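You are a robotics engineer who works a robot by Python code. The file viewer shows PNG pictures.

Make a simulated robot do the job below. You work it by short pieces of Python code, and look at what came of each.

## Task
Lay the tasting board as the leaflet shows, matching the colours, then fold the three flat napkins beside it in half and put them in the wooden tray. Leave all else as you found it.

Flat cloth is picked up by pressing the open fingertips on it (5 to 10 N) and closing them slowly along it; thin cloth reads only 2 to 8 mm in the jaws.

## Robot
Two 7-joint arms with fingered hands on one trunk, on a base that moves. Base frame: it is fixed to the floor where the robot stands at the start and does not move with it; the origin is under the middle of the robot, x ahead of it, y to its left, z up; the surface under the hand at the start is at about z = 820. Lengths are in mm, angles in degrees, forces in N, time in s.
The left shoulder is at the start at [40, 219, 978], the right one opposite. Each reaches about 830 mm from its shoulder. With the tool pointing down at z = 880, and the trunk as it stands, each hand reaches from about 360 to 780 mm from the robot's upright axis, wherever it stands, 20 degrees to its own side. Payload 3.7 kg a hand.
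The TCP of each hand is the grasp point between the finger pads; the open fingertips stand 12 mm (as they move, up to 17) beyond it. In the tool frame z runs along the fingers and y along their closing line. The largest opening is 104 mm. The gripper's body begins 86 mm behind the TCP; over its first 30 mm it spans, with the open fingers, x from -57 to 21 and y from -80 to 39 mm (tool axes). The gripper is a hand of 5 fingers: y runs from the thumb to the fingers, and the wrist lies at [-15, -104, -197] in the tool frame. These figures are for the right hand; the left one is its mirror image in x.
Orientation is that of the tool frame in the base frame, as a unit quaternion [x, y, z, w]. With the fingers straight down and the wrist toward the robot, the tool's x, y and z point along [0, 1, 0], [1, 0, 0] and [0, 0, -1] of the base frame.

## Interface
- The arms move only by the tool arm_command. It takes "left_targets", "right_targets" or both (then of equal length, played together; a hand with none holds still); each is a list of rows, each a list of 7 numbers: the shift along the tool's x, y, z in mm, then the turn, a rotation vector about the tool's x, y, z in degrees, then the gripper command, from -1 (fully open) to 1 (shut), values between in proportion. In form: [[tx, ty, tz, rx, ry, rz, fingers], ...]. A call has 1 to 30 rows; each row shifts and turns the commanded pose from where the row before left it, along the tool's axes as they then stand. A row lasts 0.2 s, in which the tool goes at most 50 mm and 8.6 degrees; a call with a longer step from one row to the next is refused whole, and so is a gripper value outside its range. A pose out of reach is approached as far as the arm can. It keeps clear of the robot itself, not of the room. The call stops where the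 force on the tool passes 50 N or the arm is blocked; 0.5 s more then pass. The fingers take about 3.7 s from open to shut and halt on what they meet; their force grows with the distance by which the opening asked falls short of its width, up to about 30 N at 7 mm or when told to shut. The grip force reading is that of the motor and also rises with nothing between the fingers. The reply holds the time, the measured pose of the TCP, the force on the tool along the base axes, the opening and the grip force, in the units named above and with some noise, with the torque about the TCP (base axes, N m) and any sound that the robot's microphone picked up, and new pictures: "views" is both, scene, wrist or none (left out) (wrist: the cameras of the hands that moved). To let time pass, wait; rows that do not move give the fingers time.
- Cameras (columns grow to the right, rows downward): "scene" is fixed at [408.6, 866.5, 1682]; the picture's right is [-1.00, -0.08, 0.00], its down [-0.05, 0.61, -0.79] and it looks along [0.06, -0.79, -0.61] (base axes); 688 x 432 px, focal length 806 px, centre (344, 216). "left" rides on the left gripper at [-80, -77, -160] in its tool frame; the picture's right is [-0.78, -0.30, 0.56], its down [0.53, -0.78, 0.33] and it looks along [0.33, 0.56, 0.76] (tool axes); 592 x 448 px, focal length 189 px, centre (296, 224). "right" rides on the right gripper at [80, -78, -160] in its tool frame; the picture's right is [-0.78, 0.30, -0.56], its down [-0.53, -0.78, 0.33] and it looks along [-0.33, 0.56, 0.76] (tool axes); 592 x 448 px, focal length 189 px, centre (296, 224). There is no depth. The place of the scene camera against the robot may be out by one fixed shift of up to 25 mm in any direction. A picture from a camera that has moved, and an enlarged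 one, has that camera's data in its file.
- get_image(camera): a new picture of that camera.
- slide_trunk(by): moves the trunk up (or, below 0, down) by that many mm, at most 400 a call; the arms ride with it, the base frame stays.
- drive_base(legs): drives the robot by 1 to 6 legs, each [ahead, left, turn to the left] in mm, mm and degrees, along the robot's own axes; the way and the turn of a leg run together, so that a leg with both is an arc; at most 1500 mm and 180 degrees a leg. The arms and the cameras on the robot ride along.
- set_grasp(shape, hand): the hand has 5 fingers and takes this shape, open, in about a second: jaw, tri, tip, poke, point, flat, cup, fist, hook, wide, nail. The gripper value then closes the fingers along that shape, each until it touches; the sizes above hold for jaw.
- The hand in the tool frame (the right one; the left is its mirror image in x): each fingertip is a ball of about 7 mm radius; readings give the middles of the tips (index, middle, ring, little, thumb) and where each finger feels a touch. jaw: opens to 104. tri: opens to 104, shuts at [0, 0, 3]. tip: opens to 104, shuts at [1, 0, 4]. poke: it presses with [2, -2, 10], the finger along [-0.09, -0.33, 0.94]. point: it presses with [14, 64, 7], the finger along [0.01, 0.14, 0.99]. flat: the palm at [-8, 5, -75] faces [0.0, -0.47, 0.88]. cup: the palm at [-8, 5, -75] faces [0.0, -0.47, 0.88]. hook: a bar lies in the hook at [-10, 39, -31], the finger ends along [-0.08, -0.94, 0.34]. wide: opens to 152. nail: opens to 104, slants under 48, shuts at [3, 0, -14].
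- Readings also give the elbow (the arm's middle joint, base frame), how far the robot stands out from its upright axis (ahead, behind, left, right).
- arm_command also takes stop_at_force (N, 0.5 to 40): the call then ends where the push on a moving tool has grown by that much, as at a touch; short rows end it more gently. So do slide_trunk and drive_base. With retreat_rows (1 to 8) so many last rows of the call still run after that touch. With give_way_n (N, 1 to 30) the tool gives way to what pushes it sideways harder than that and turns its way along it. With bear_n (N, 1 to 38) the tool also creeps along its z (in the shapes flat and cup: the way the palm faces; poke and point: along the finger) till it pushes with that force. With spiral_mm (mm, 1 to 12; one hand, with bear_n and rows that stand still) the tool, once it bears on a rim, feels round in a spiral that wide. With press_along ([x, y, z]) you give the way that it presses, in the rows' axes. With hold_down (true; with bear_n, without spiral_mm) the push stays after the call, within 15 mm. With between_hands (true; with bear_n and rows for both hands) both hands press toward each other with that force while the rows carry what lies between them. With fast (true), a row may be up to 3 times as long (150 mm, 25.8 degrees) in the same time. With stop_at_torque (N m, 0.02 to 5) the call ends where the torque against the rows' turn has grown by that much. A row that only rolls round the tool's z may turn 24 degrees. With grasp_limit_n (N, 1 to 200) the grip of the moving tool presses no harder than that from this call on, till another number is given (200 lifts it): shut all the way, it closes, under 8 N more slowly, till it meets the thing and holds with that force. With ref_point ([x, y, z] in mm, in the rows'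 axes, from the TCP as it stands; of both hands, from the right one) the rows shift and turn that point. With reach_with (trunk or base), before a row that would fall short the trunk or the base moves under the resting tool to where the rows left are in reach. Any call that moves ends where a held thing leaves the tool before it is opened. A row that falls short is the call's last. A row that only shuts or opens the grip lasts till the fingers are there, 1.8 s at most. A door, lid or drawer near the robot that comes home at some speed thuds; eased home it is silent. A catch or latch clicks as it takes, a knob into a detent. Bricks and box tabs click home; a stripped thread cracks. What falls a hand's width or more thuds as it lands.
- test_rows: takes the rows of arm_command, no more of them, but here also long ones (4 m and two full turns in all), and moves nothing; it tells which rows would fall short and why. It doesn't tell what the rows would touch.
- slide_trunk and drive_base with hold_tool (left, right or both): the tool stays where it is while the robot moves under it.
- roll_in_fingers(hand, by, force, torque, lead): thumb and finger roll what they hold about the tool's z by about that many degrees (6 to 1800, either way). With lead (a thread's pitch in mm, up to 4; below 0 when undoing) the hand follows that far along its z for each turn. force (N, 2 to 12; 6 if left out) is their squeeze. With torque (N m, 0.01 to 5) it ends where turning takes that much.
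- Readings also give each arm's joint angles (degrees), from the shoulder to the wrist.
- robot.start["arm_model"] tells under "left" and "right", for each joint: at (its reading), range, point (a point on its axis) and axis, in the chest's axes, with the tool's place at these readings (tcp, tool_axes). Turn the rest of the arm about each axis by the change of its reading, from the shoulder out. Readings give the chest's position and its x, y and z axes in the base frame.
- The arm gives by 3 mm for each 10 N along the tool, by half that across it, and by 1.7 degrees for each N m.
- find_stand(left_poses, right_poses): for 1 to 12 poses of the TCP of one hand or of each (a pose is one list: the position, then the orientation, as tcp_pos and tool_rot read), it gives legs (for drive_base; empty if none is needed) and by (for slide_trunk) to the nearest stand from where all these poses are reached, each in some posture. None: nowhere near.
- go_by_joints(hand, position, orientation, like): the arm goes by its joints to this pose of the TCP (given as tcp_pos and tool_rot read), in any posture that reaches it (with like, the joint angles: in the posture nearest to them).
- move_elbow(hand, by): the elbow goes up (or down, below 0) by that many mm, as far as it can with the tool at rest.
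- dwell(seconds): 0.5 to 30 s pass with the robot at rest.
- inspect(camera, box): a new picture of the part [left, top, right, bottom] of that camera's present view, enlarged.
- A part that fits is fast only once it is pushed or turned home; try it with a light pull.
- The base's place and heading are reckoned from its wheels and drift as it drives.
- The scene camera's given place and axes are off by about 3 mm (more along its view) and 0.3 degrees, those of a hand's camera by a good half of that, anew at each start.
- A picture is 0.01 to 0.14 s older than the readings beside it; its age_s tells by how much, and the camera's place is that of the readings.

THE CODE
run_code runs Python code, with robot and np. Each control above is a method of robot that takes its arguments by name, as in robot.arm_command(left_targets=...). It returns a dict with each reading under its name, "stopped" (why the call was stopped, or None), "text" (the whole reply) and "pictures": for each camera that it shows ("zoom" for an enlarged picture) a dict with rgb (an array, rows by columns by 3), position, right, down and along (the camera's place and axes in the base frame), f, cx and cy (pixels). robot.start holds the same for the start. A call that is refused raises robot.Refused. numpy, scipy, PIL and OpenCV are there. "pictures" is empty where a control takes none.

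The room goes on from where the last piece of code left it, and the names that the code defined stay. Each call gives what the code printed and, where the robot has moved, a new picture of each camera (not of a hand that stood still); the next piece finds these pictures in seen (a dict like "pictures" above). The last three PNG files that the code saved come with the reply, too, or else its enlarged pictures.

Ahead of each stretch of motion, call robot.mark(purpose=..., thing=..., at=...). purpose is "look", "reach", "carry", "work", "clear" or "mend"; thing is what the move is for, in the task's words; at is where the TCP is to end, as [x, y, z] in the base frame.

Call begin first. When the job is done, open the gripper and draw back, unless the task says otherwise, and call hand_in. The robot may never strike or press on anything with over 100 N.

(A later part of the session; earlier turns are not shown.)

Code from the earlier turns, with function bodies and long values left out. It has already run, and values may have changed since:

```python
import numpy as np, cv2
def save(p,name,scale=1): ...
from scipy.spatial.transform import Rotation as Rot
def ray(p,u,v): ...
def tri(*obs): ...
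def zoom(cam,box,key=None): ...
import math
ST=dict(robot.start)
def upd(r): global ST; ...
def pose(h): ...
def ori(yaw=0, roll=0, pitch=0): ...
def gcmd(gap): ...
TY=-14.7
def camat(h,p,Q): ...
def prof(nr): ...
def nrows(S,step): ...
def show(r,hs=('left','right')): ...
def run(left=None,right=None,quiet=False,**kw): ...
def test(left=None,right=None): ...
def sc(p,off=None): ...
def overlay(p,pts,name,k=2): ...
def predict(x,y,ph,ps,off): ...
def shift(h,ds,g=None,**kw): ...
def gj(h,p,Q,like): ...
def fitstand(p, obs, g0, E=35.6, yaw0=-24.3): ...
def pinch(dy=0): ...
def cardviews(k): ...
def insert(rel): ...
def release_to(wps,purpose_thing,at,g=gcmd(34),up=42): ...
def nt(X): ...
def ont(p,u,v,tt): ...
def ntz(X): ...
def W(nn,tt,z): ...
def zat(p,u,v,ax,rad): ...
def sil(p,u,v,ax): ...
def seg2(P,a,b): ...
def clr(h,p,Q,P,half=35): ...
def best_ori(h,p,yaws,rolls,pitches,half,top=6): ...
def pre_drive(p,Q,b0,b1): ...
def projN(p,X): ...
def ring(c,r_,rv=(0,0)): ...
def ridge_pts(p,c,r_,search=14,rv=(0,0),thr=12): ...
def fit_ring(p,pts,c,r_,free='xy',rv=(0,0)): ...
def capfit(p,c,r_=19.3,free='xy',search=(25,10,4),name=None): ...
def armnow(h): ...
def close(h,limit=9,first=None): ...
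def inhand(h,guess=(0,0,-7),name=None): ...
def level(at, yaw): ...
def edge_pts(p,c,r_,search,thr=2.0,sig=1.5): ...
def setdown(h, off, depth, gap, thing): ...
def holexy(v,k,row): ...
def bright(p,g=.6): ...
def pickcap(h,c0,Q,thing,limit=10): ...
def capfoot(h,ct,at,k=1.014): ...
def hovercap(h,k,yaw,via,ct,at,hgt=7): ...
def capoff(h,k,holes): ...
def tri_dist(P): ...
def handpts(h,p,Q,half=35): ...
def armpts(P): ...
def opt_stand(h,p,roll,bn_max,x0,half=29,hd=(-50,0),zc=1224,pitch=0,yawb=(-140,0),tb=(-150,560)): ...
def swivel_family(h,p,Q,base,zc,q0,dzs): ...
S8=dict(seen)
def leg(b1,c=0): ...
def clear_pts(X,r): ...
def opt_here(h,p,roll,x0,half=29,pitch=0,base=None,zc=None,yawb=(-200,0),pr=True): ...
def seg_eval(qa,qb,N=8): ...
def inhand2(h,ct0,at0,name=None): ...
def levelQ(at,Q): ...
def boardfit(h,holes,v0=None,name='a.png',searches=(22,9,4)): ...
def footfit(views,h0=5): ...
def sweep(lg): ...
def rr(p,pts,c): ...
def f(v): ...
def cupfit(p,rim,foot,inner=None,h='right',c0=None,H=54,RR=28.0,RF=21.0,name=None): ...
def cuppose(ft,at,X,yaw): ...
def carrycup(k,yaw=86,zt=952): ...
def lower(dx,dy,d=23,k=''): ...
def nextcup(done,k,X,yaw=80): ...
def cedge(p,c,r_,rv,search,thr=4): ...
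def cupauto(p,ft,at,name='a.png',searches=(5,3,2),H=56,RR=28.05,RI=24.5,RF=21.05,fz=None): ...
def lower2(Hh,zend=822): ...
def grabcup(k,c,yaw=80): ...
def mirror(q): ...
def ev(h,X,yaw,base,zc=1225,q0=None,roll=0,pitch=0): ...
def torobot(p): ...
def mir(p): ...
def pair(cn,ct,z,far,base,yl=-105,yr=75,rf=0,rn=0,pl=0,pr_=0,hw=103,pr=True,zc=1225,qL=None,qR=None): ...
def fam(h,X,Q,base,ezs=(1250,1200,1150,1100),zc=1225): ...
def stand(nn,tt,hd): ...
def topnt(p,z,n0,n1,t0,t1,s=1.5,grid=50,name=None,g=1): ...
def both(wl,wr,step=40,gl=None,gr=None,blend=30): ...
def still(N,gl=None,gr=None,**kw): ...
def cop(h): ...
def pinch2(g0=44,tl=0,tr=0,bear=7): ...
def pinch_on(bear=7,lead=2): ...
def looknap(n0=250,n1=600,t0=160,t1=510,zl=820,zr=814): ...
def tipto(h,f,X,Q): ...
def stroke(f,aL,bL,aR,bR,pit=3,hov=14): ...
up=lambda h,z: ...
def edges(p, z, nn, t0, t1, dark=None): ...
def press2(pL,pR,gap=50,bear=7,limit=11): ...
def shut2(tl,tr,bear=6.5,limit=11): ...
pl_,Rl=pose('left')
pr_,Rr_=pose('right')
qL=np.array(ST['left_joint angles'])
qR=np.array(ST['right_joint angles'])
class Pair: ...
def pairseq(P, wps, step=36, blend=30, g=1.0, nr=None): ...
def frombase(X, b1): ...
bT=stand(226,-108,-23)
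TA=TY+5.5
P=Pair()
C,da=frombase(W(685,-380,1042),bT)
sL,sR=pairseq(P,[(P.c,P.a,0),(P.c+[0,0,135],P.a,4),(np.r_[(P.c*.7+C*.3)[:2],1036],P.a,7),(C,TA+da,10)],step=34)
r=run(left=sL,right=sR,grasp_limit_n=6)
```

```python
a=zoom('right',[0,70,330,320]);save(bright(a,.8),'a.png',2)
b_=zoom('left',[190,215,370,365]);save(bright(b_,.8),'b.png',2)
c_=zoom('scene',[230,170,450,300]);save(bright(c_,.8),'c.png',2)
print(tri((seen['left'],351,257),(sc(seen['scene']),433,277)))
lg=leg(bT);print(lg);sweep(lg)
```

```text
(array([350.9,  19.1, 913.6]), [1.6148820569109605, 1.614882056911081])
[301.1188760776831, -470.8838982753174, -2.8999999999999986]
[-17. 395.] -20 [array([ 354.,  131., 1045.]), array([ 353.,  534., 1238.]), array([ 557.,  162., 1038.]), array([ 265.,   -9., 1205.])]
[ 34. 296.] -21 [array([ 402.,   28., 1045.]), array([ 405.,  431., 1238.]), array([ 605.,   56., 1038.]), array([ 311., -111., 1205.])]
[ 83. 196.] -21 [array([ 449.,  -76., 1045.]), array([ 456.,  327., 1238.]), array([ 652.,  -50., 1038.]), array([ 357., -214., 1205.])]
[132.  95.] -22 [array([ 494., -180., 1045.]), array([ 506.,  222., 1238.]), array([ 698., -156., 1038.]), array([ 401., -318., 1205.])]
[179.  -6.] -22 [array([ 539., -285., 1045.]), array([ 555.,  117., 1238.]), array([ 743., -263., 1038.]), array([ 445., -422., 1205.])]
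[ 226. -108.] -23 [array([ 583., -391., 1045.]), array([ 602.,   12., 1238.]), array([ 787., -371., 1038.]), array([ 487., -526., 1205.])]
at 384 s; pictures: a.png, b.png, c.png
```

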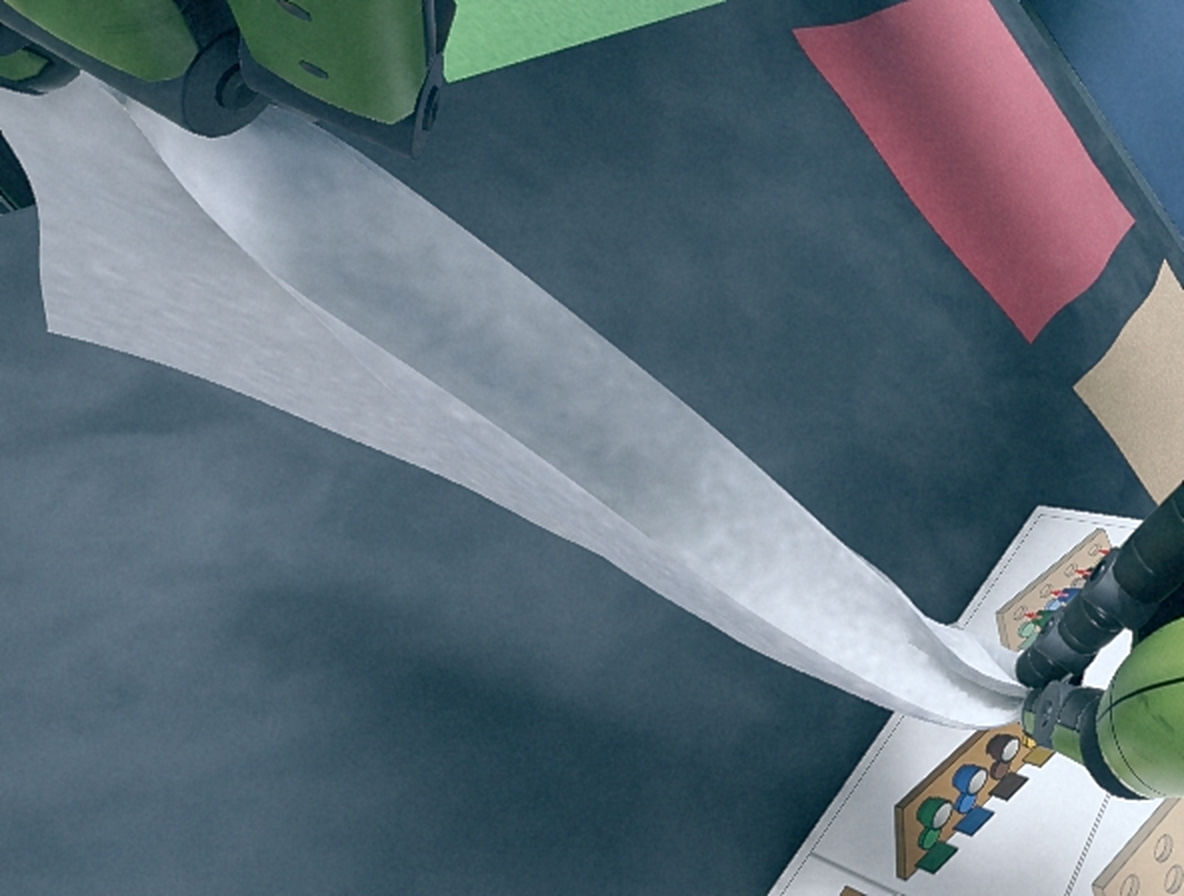

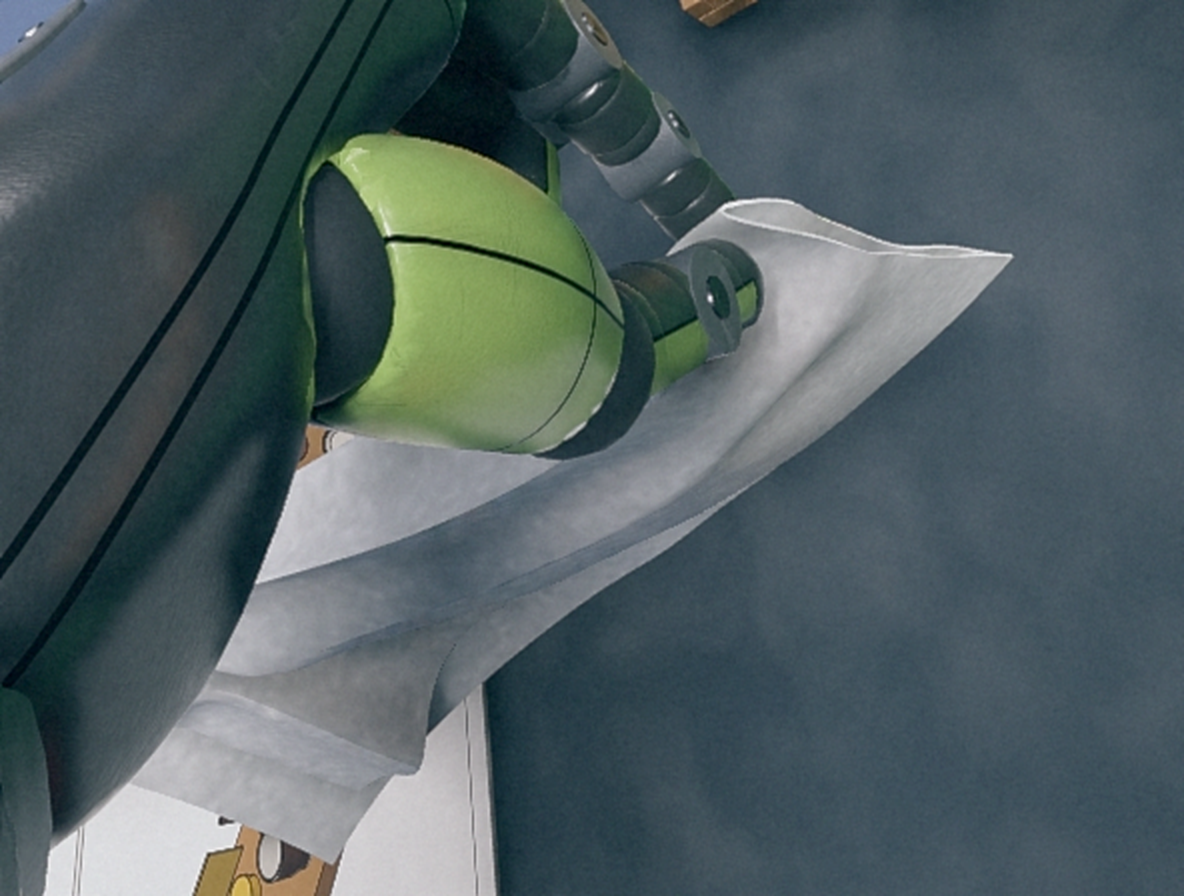

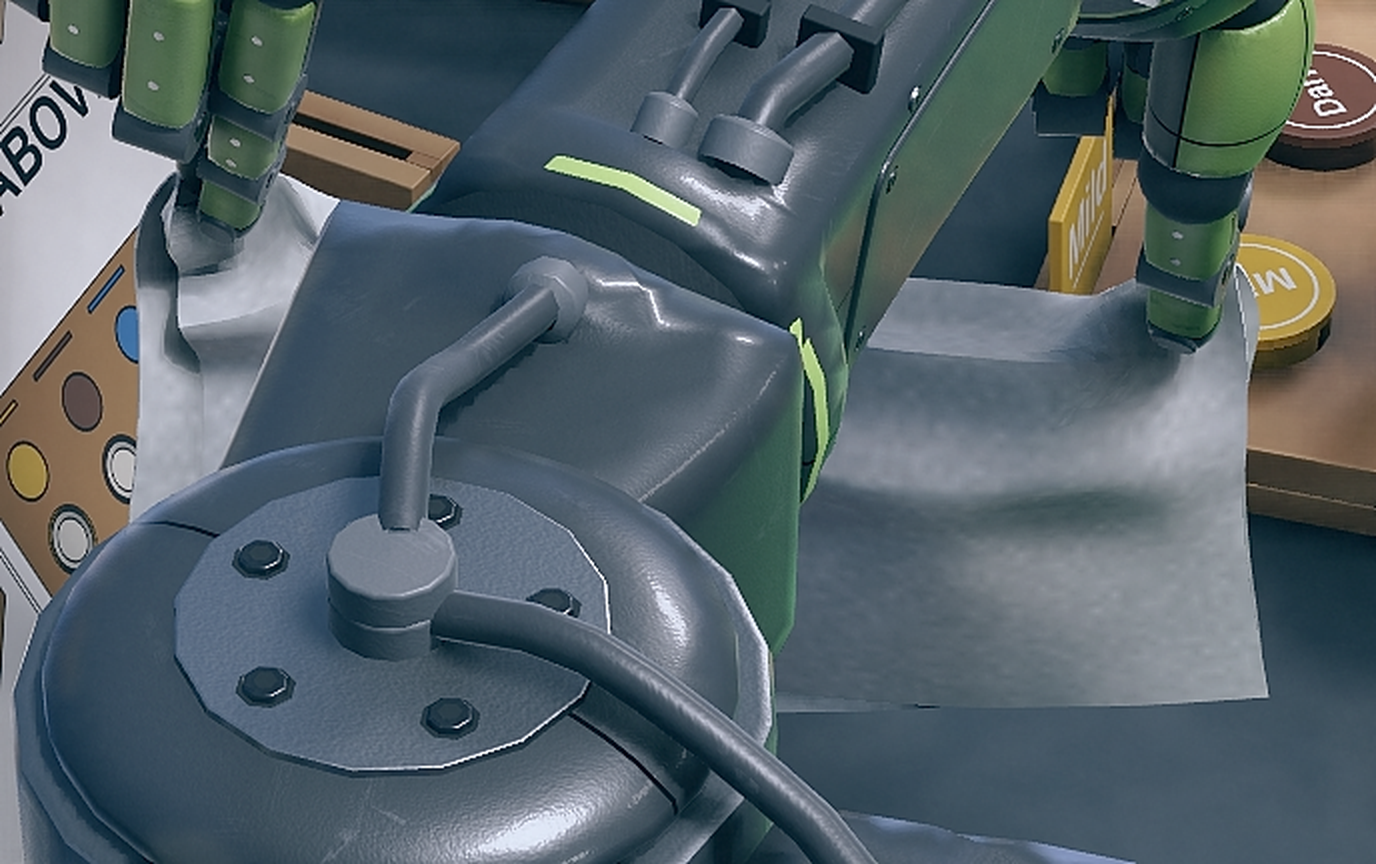

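```python
def legs(*bs):
    keep=ST['robot x, y, heading'];out=[]
    for b1 in bs:out.append(leg(b1));ST['robot x, y, heading']=list(b1)
    ST['robot x, y, heading']=keep;return out
lgs=legs(stand(78,150,-21.5),bT);print(lgs)
robot.mark(purpose='carry',thing='white napkin',at=[float(x) for x in W(800,-290,835)])
r=upd(robot.drive_base(legs=lgs));show(r);print(nt(np.array(ST['robot x, y, heading'][:2]+[0])));armnow('left');armnow('right')
def looktray(z=850,zl=None):
    pl=robot.get_image(camera='left')['pictures']['left'];pr=robot.get_image(camera='right')['pictures']['right']
    save(np.hstack([topnt(pl,z+6 if zl is None else zl,520,890,-490,-170,2,g=.8),topnt(pr,z,520,890,-490,-170,2,g=.8)]),'b.png');return pl,pr
pl,pr=looktray()
```

```text
[[120.32276517810988, -233.92811482382314, -1.3999999999999986], [180.62104974389425, -236.3241195480991, -1.5]]
t 387.8 stopped None
left [ 473.1 -522.5 1044.8] ypr [-99.6  -0.2  -0.2] F [-0.7, 0.1, -0.3] gap 4.3 gf 5.7 q [92.0, -4.8, -89.0, 84.5, 82.9, -54.6, 15.0] elb [593.0, -138.1, 1238.0]
right [ 675.5 -555.2 1037.9] ypr [80.6 -9.9  0.8] F [0.1, -0.2, 0.2] gap 0.0 gf 5.9 q [84.3, 33.3, -74.9, 57.6, 113.6, -82.4, -83.5] elb [346.2, -631.0, 1205.0]
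base [197.4, -160.4, -22.6] chest [202.6, -166.2, 1226.4]
[ 232. -105.]
clear: hand leaf 303 strut 384 wall 286 | arm leaf 148 strut 182 wall 259 elbow ntz [ 612.   16. 1237.]
clear: hand leaf 296 strut 388 wall 95 | arm leaf 412 strut 509 wall 97 elbow ntz [ 499. -524. 1204.]
at 388 s; pictures: scene, right, left, b.png
```

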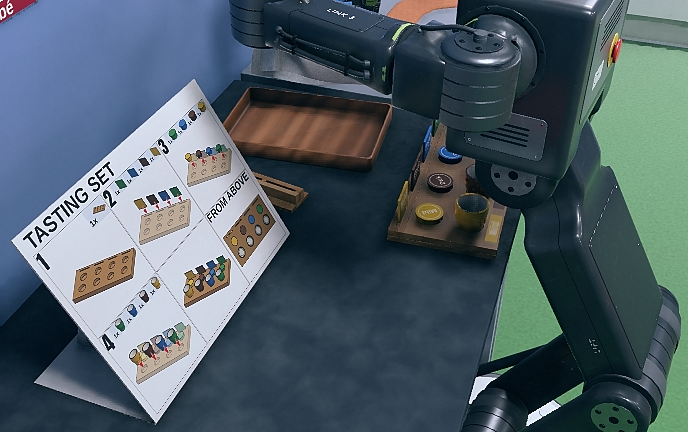

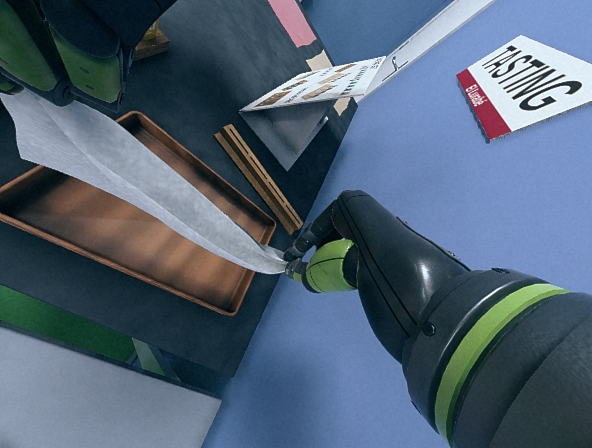

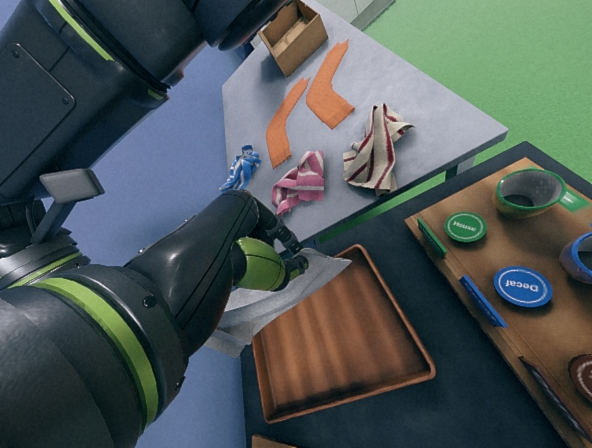

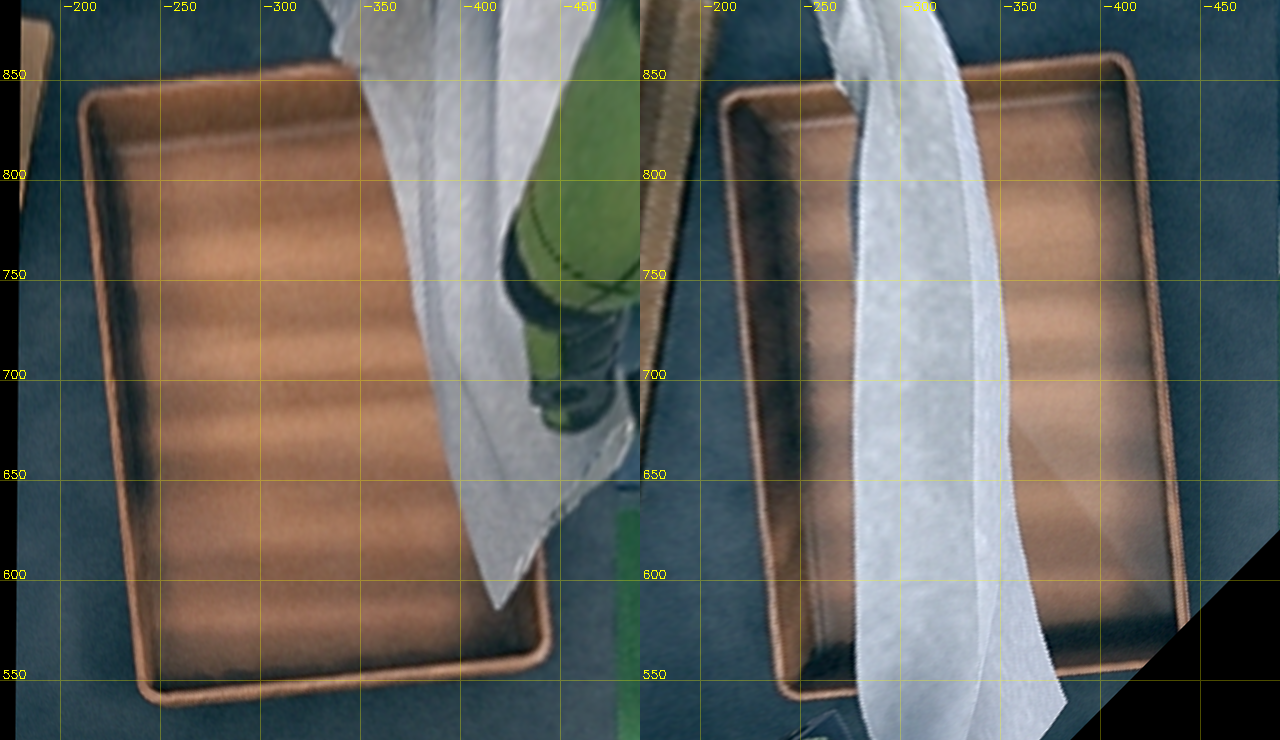

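```python
TC=W(702,-327,0);TA=TY+5.7
def TR(u,v,z):
    a=math.radians(TA);return TC+u*np.array([math.cos(a),math.sin(a),0])+v*np.array([-math.sin(a),math.cos(a),0])+[0,0,z]
P=Pair();P.roll=10;print(P.a,TA,P.pl[2]-P.pr[2])
robot.mark(purpose='carry',thing='white napkin',at=[float(x) for x in P.at(TR(0,55,846),TA,10)[1][0]])
s1=pairseq(P,[(P.c,P.a,10),(TR(0,-90,1000),TA,10),(TR(0,-90,978),TA,10)],step=20,blend=14)
wp=[(TR(0,-90,978),TA,10),(TR(0,-80,950),TA,10),(TR(0,-45,925),TA,10),(TR(0,55,846),TA,10)]
s2=pairseq(P,wp,step=14,blend=10)
r=test(left=s1[0]+s2[0],right=s1[1]+s2[1]);print(len(s1[0]),len(s2[0]))
if 'every row' in r['text']:
    r=run(left=s1[0],right=s1[1]);armnow('left');armnow('right');pl,pr=looktray(821)
```

```text
-9.177476641227763 -9.0 6.899999999999864
TEST every row is in reach
left fingertips at the last pose, as now bent (base frame): [[500.0, -433.0, 845.0], [512.0, -422.0, 908.0], [528.0, -422.0, 914.0], [540.0, -423.0, 919.0], [503.0, -420.0, 847.0]]
right fingertips at the last pose, as now bent (base frame): [[704.0, -452.0, 838.0], [703.0, -457.0, 902.0], [718.0, -461.0, 912.0], [728.0, -465.0, 918.0], [709.0, -464.0, 840.0]]
5 16
t 389.5 stopped None
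left [ 480.1 -566.7  981.4] ypr [-99.8  -0.2  -0.2] F [-0.5, -0.1, -0.3] gap 4.3 gf 6.1 q [84.3, -12.9, -92.0, 69.2, 80.9, -50.2, 6.8] elb [566.0, -173.8, 1196.1]
right [ 683.1 -599.6  974.4] ypr [80.8 -9.7  0.9] F [-0.1, 0.2, 0.1] gap 0.0 gf 5.4 q [79.5, 28.7, -73.7, 40.7, 112.1, -83.8, -97.8] elb [363.1, -613.0, 1180.1]
base [197.4, -160.3, -22.6] chest [202.6, -166.0, 1226.4]
left joints allow a turn about the tool's z of: [30.0, -60.0]|right joints allow a turn about the tool's z of: [110.0, -10.0]
clear: hand leaf 312 strut 392 wall 268 | arm leaf 132 strut 167 wall 266 elbow ntz [ 595.  -26. 1195.]
clear: hand leaf 339 strut 422 wall 76 | arm leaf 436 strut 530 wall 77 elbow ntz [ 510. -503. 1179.]
at 390 s; pictures: scene, right, left, b.png
```

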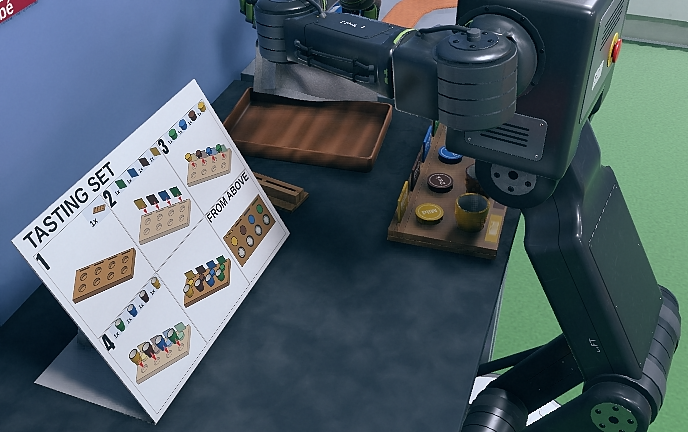

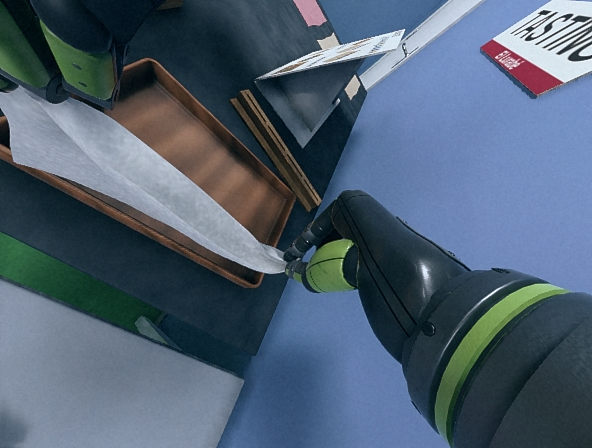

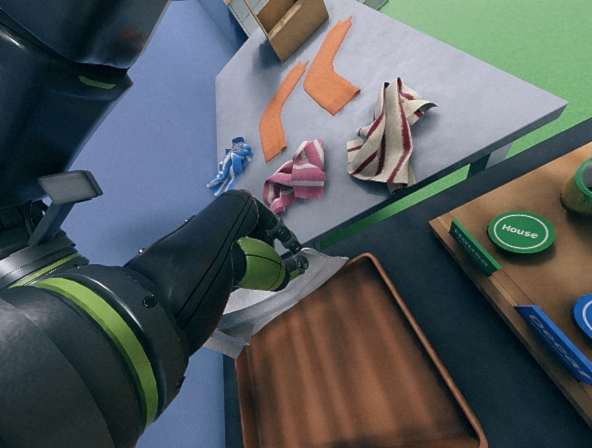

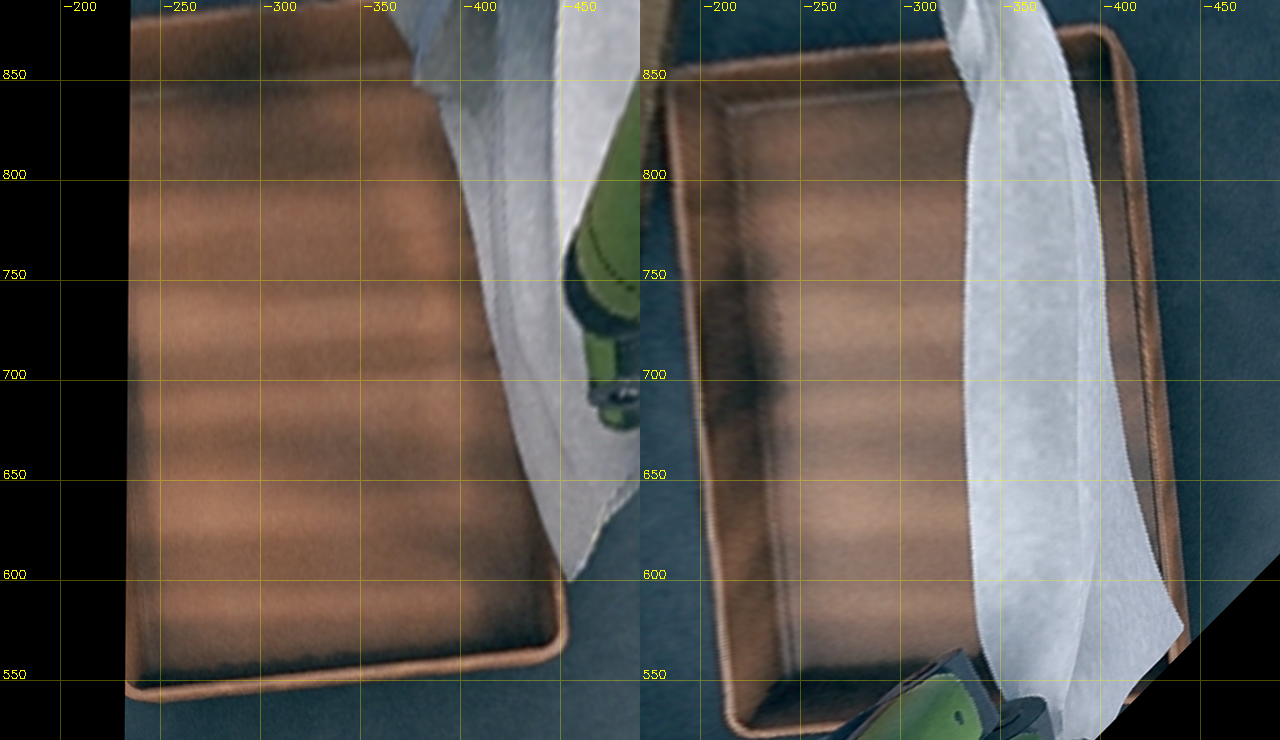

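```python
X,e=tri((seen['left'],349,258),(seen['right'],14,163));print(ntz(X),e,ntz(pose('left')[0]))
P=Pair();P.roll=10
s2=pairseq(P,[(P.c,P.a,10)]+wp[1:],step=14,blend=10)
r=run(left=s2[0],right=s2[1]);armnow('left');armnow('right');pl,pr=looktray(823)
a=zoom('right',[20,90,340,400]);save(bright(a,.8),'a.png',2)
b_=zoom('left',[170,130,450,400]);save(bright(b_,.8),'c.png',2)
```

```text
[ 591.6 -447.8  854.3] [0.2088821680791698, 0.2088821680793481] [ 608.2 -426.3  981.4]
t 394.9 stopped None
left [ 502.7 -423.6  849.6] ypr [-99.2  -0.3  -0.3] F [-0.4, -0.2, -0.5] gap 4.3 gf 6.0 q [66.8, 12.2, -96.5, 94.6, 58.5, -44.3, 12.6] elb [604.3, -41.0, 1101.9]
right [ 706.1 -454.9  842.8] ypr [80.9 -9.9  1.1] F [0.1, -0.5, 0.3] gap 0.0 gf 5.4 q [66.4, 18.6, -77.7, 48.2, 106.4, -63.4, -89.8] elb [381.9, -563.9, 1109.0]
base [197.4, -160.3, -22.6] chest [202.7, -164.3, 1227.3]
left joints allow a turn about the tool's z of: [100.0, -110.0]|right joints allow a turn about the tool's z of: [40.0, -20.0]
clear: hand leaf 161 strut 235 wall 282 | arm leaf 85 strut 98 wall 273 elbow ntz [ 598.  114. 1101.]
clear: hand leaf 214 strut 270 wall 91 | arm leaf 282 strut 365 wall 92 elbow ntz [ 516. -449. 1108.]
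at 395 s; pictures: scene, right, left, b.png, a.png, c.png
```

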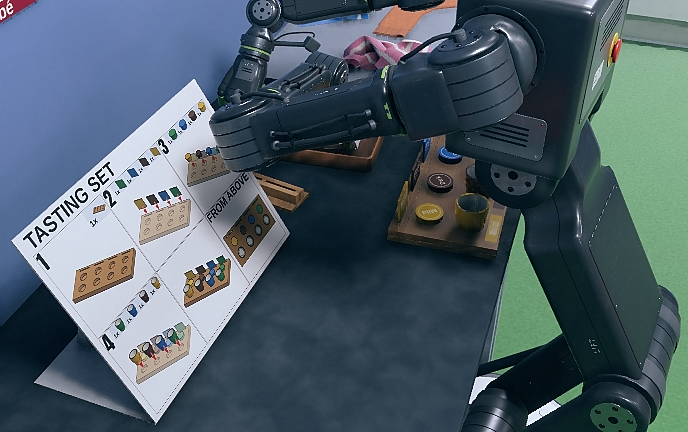

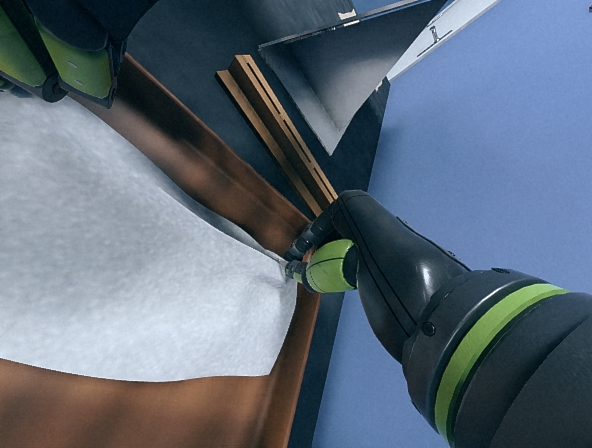

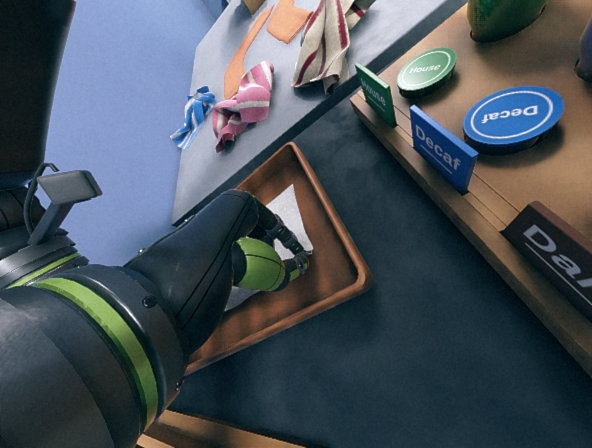

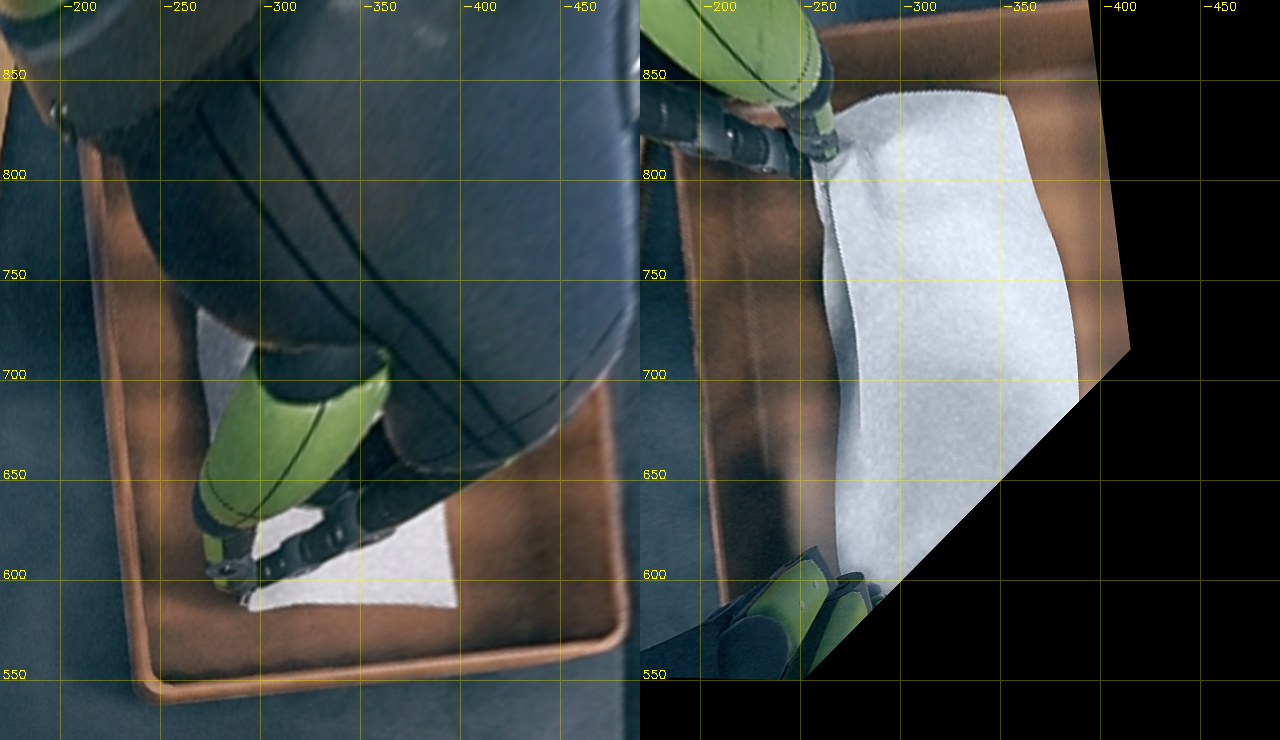

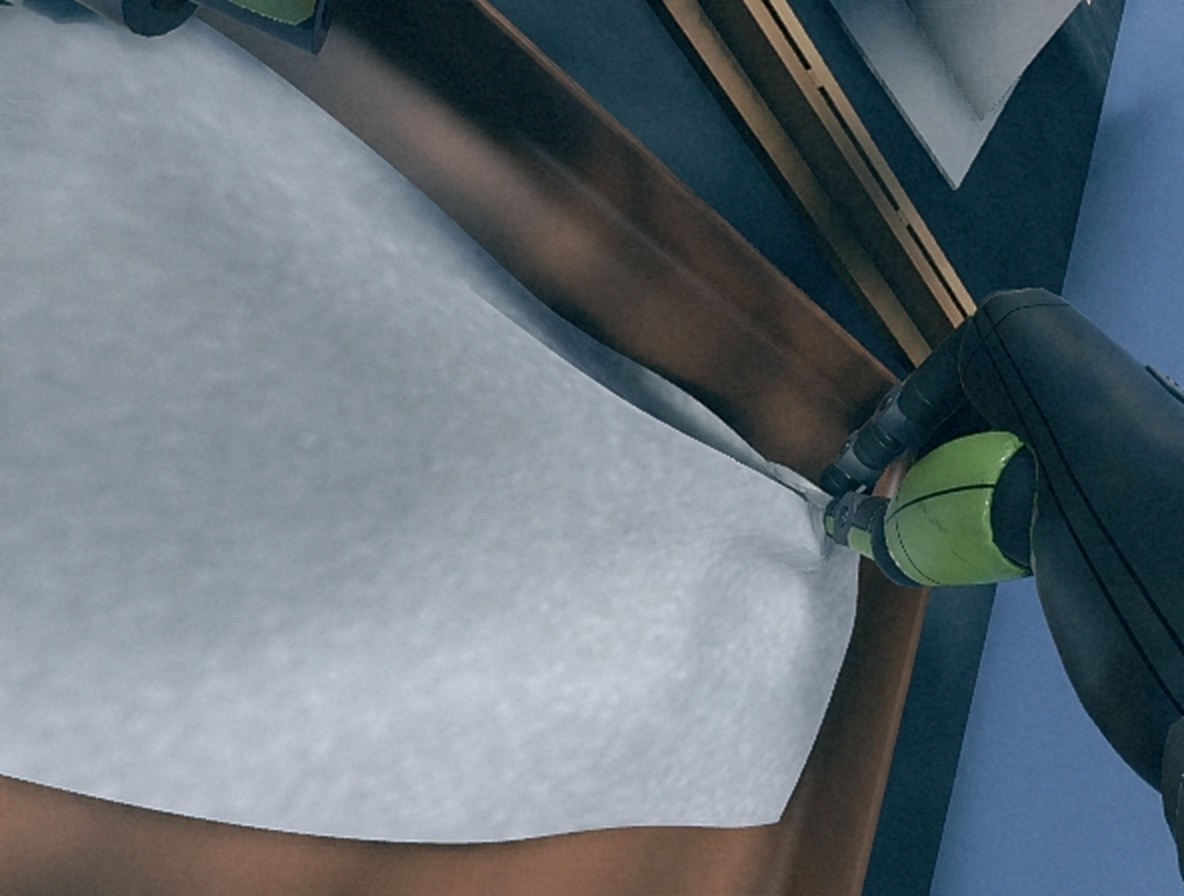

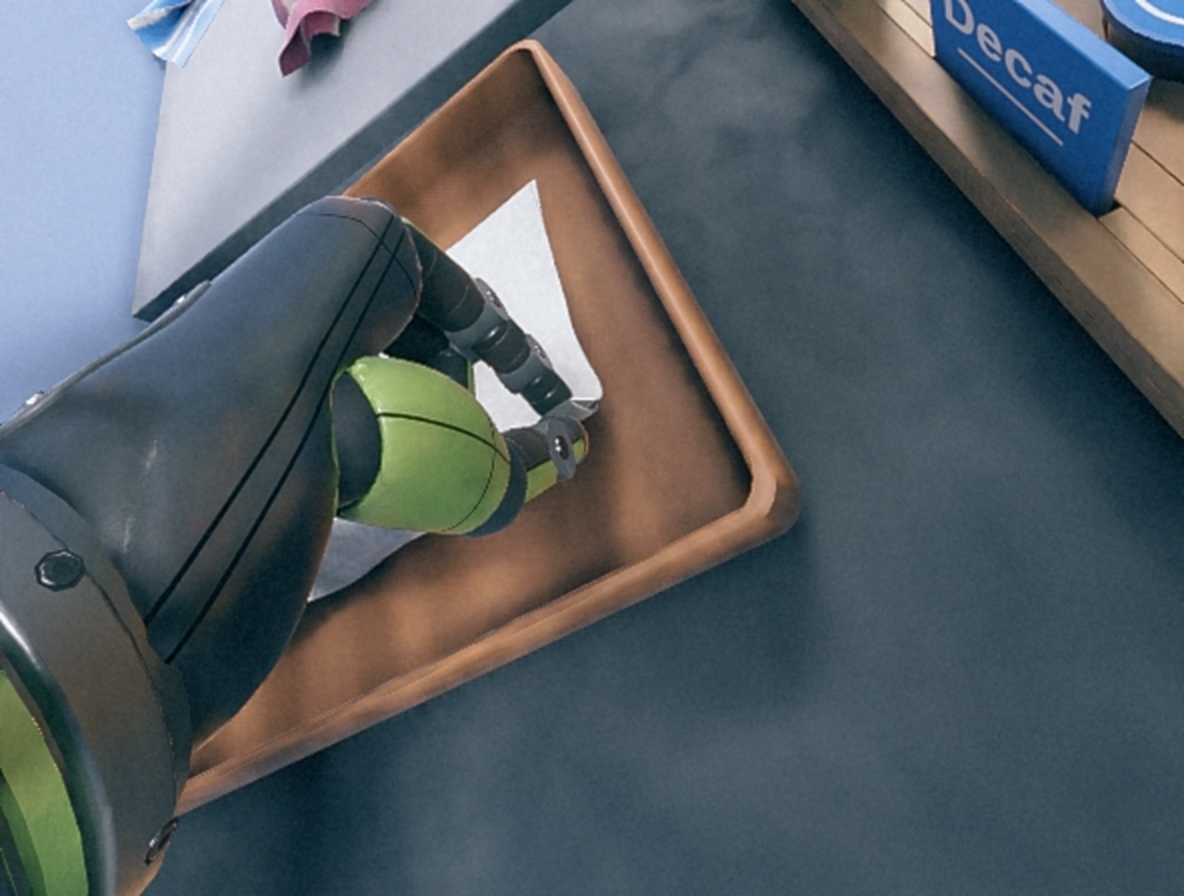

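```python
def release2(du=-5,dv=4,dz=-4,gap=26,thing=''):
    P=Pair();P.roll=10;d=TR(du,dv,dz)-TC
    sL,sR=pairseq(P,[(P.c,P.a,10),(P.c+d,P.a,10)],nr=2);r=run(left=sL,right=sR,quiet=True)
    P=Pair();P.roll=10;g=gcmd(gap)
    robot.mark(purpose='clear',thing=thing,at=[float(x) for x in P.pr+[0,0,110]])
    r=still(1,[g],[g])
    d1=TR(0,14,3)-TC;d2=TR(0,16,50)-TC;d3=TR(-20,5,125)-TC
    sL,sR=pairseq(P,[(P.c,P.a,10),(P.c+d1,P.a,10),(P.c+d2,P.a,10),(P.c+d3,P.a,10)],step=22,blend=6,g=g)
    r=run(left=sL,right=sR);return r
r=release2(thing='white napkin');pl,pr=looktray(824)
a=zoom('right',[0,110,330,400]);save(bright(a,.8),'a.png',2)
b_=zoom('left',[190,150,450,440]);save(bright(b_,.8),'c.png',2)
```

```text
t 397.0 stopped None
left [ 497.8 -418.6  845.7] ypr [-99.2  -0.3  -0.1] F [-0.3, 0.1, -0.3] gap 26.4 gf 0.0 q [66.1, 12.8, -96.8, 95.8, 57.0, -44.4, 13.8] elb [604.1, -37.0, 1098.0]
right [ 702.1 -449.7  838.6] ypr [81.  -9.9  1.1] F [0.1, 0.0, 0.5] gap 25.8 gf 0.1 q [65.8, 19.2, -77.9, 50.2, 105.8, -62.4, -88.6] elb [379.0, -565.9, 1106.1]
base [197.4, -160.3, -22.6] chest [202.7, -164.3, 1227.2]
left_mean force: [-0.22, 0.08, -0.37]|right_mean force: [0.21, -0.09, 0.52]|left joints allow a turn about the tool's z of: [100.0, -130.0]|right joints allow a turn about the tool's z of: [40.0, -20.0]
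t 399.1 stopped None
left [ 478.9 -409.9  970.9] ypr [-99.1  -0.3  -0.1] F [-0.4, 0.2, -0.2] gap 26.4 gf 0.1 q [78.6, 14.3, -89.5, 109.4, 65.7, -56.3, 22.2] elb [625.9, -37.0, 1165.9]
right [ 682.7 -443.   963.8] ypr [ 80.7 -10.    0.8] F [0.3, -0.3, 0.0] gap 25.2 gf 0.0 q [76.5, 28.7, -78.2, 71.0, 106.7, -67.3, -71.4] elb [360.0, -611.9, 1164.0]
base [197.4, -160.3, -22.6] chest [202.5, -164.3, 1226.4]
left joints allow a turn about the tool's z of: [120.0, -140.0]|right joints allow a turn about the tool's z of: [110.0, -100.0]
at 399 s; pictures: scene, right, left, b.png, a.png, c.png
```

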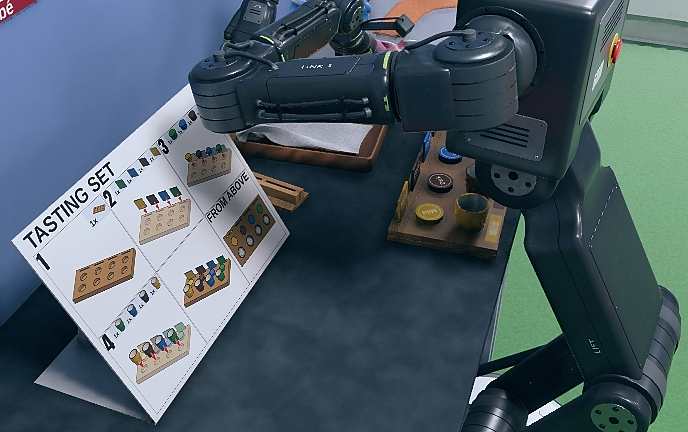

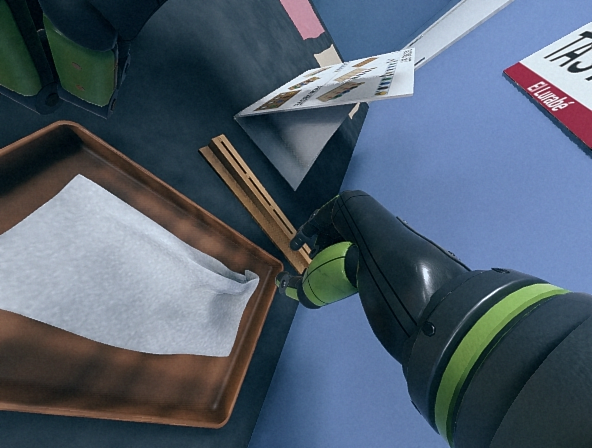

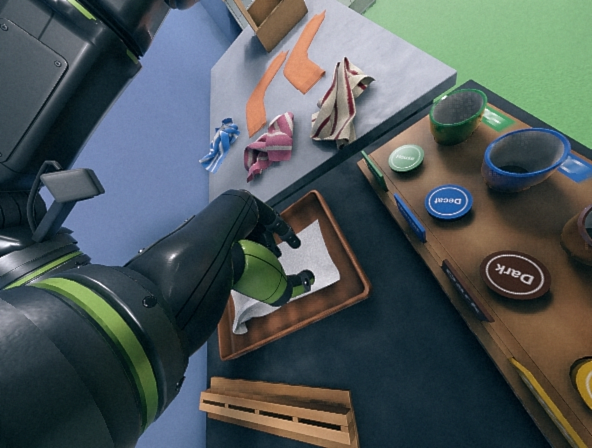

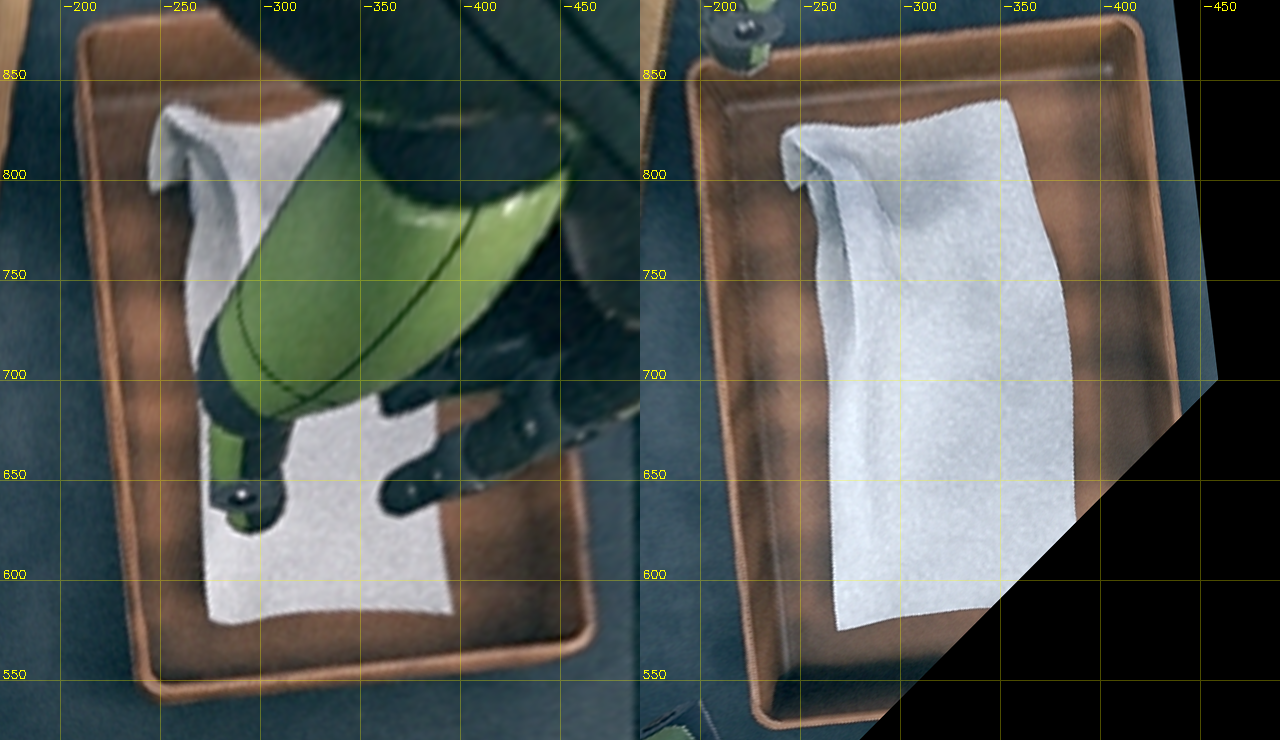

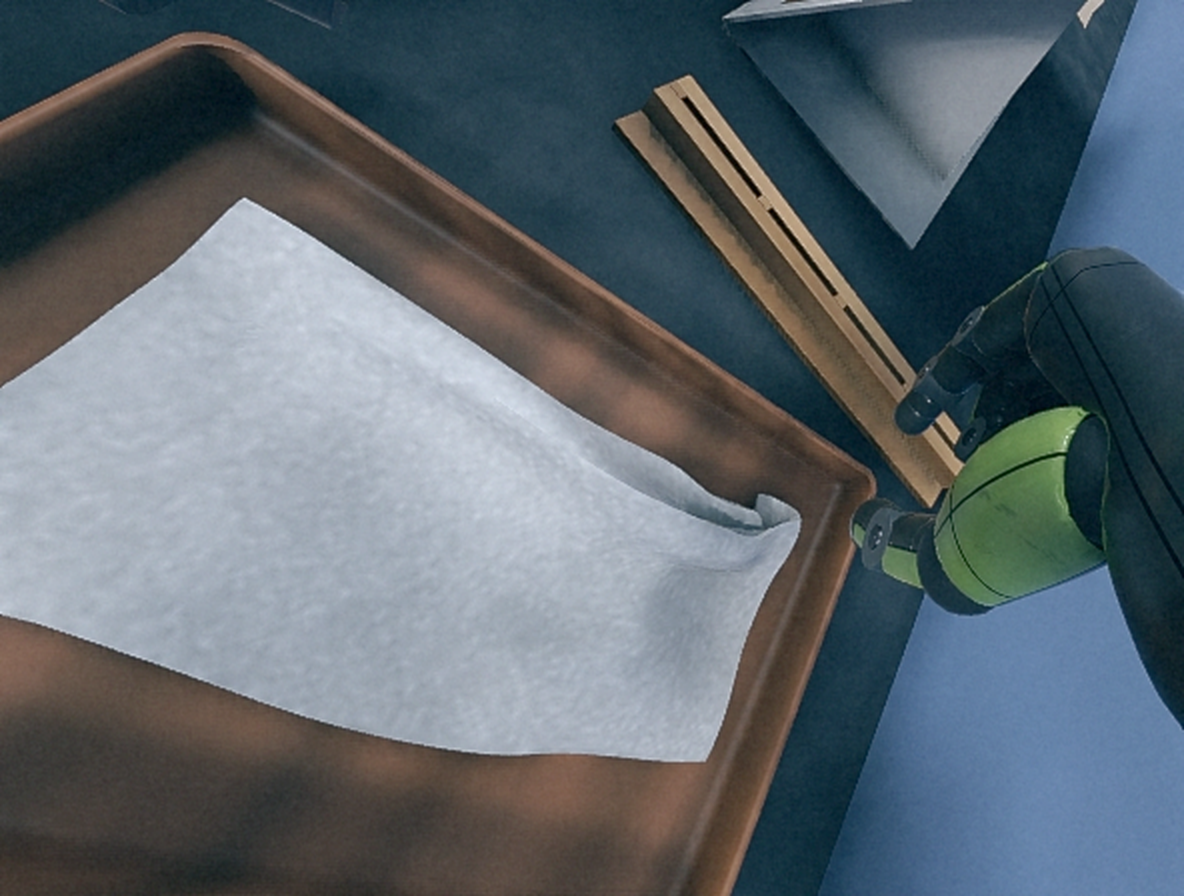

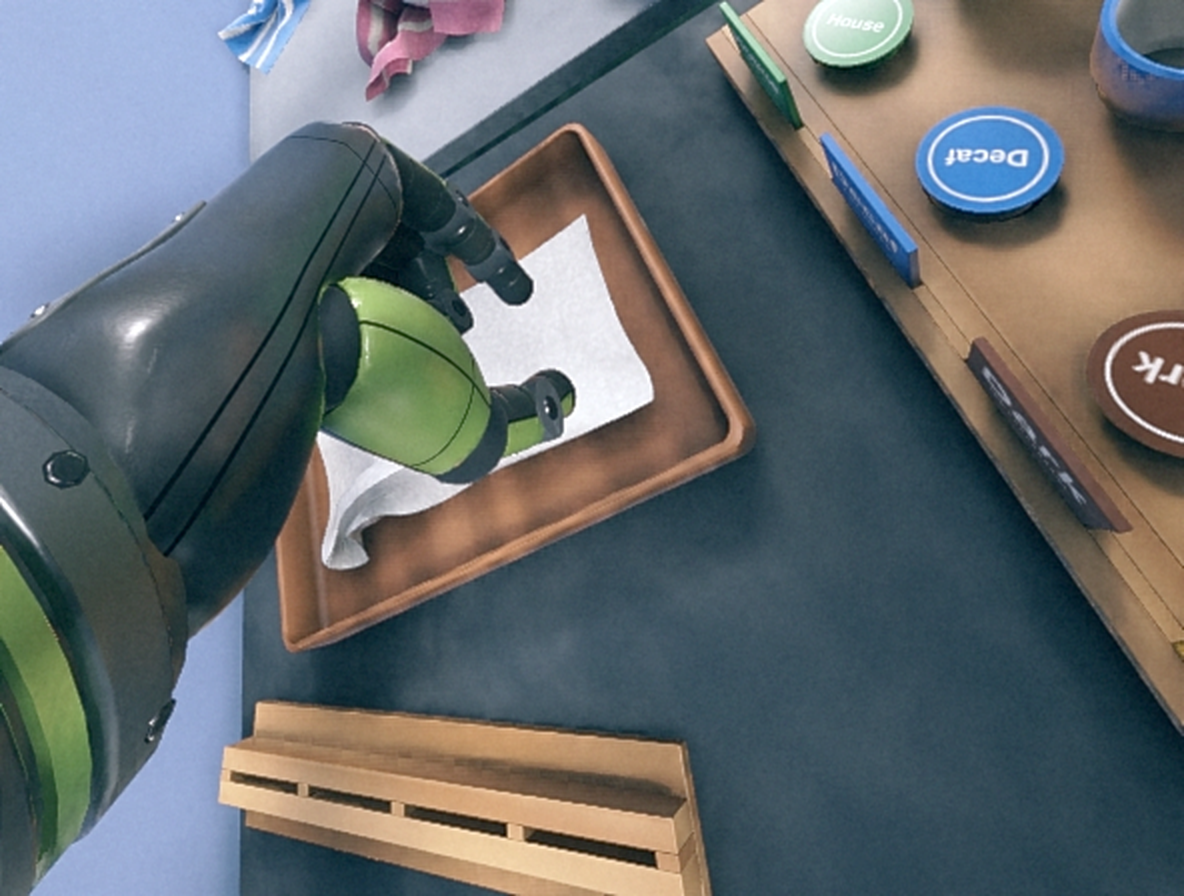

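```python
pl_=np.array([375.6,37.1,1044.7]);pr_=np.array([579.3,15,1038.]);cam=camat('left',pl_,ori(-96.9,-.2,-.2))
u=(pr_-pl_)*[1,1,0];u/=np.linalg.norm(u);w=np.array([-u[1],u[0],0])
for nm,px in (('+t flap',(251.2,343.9)),('-t flap',(237,359.3)),('near',(351,257))):
    o,d=ray(cam,*px)
    for off in (-20,-10,0,10,20,30):
        s=(off-(o-pl_)@w)/(d@w);X=o+s*d-pl_;print(nm,off,'u',round(X@u),'z',round(X[2]),end=' | ')
    print()
p=zoom('right',[150,240,280,380]);save(bright(p,1.5),'a.png',2)
p=zoom('left',[215,270,310,345]);save(bright(p,1.3),'c.png',2)
```

```text
+t flap -20 u 482 z -395 | +t flap -10 u 425 z -339 | +t flap 0 u 368 z -282 | +t flap 10 u 311 z -226 | +t flap 20 u 254 z -170 | +t flap 30 u 197 z -113 | 
-t flap -20 u 779 z -584 | -t flap -10 u 692 z -509 | -t flap 0 u 605 z -433 | -t flap 10 u 518 z -358 | -t flap 20 u 431 z -282 | -t flap 30 u 344 z -207 | 
near -20 u -24 z -123 | near -10 u -30 z -94 | near 0 u -35 z -65 | near 10 u -41 z -37 | near 20 u -46 z -8 | near 30 u -52 z 21 |
at 399 s; pictures: a.png, c.png
```

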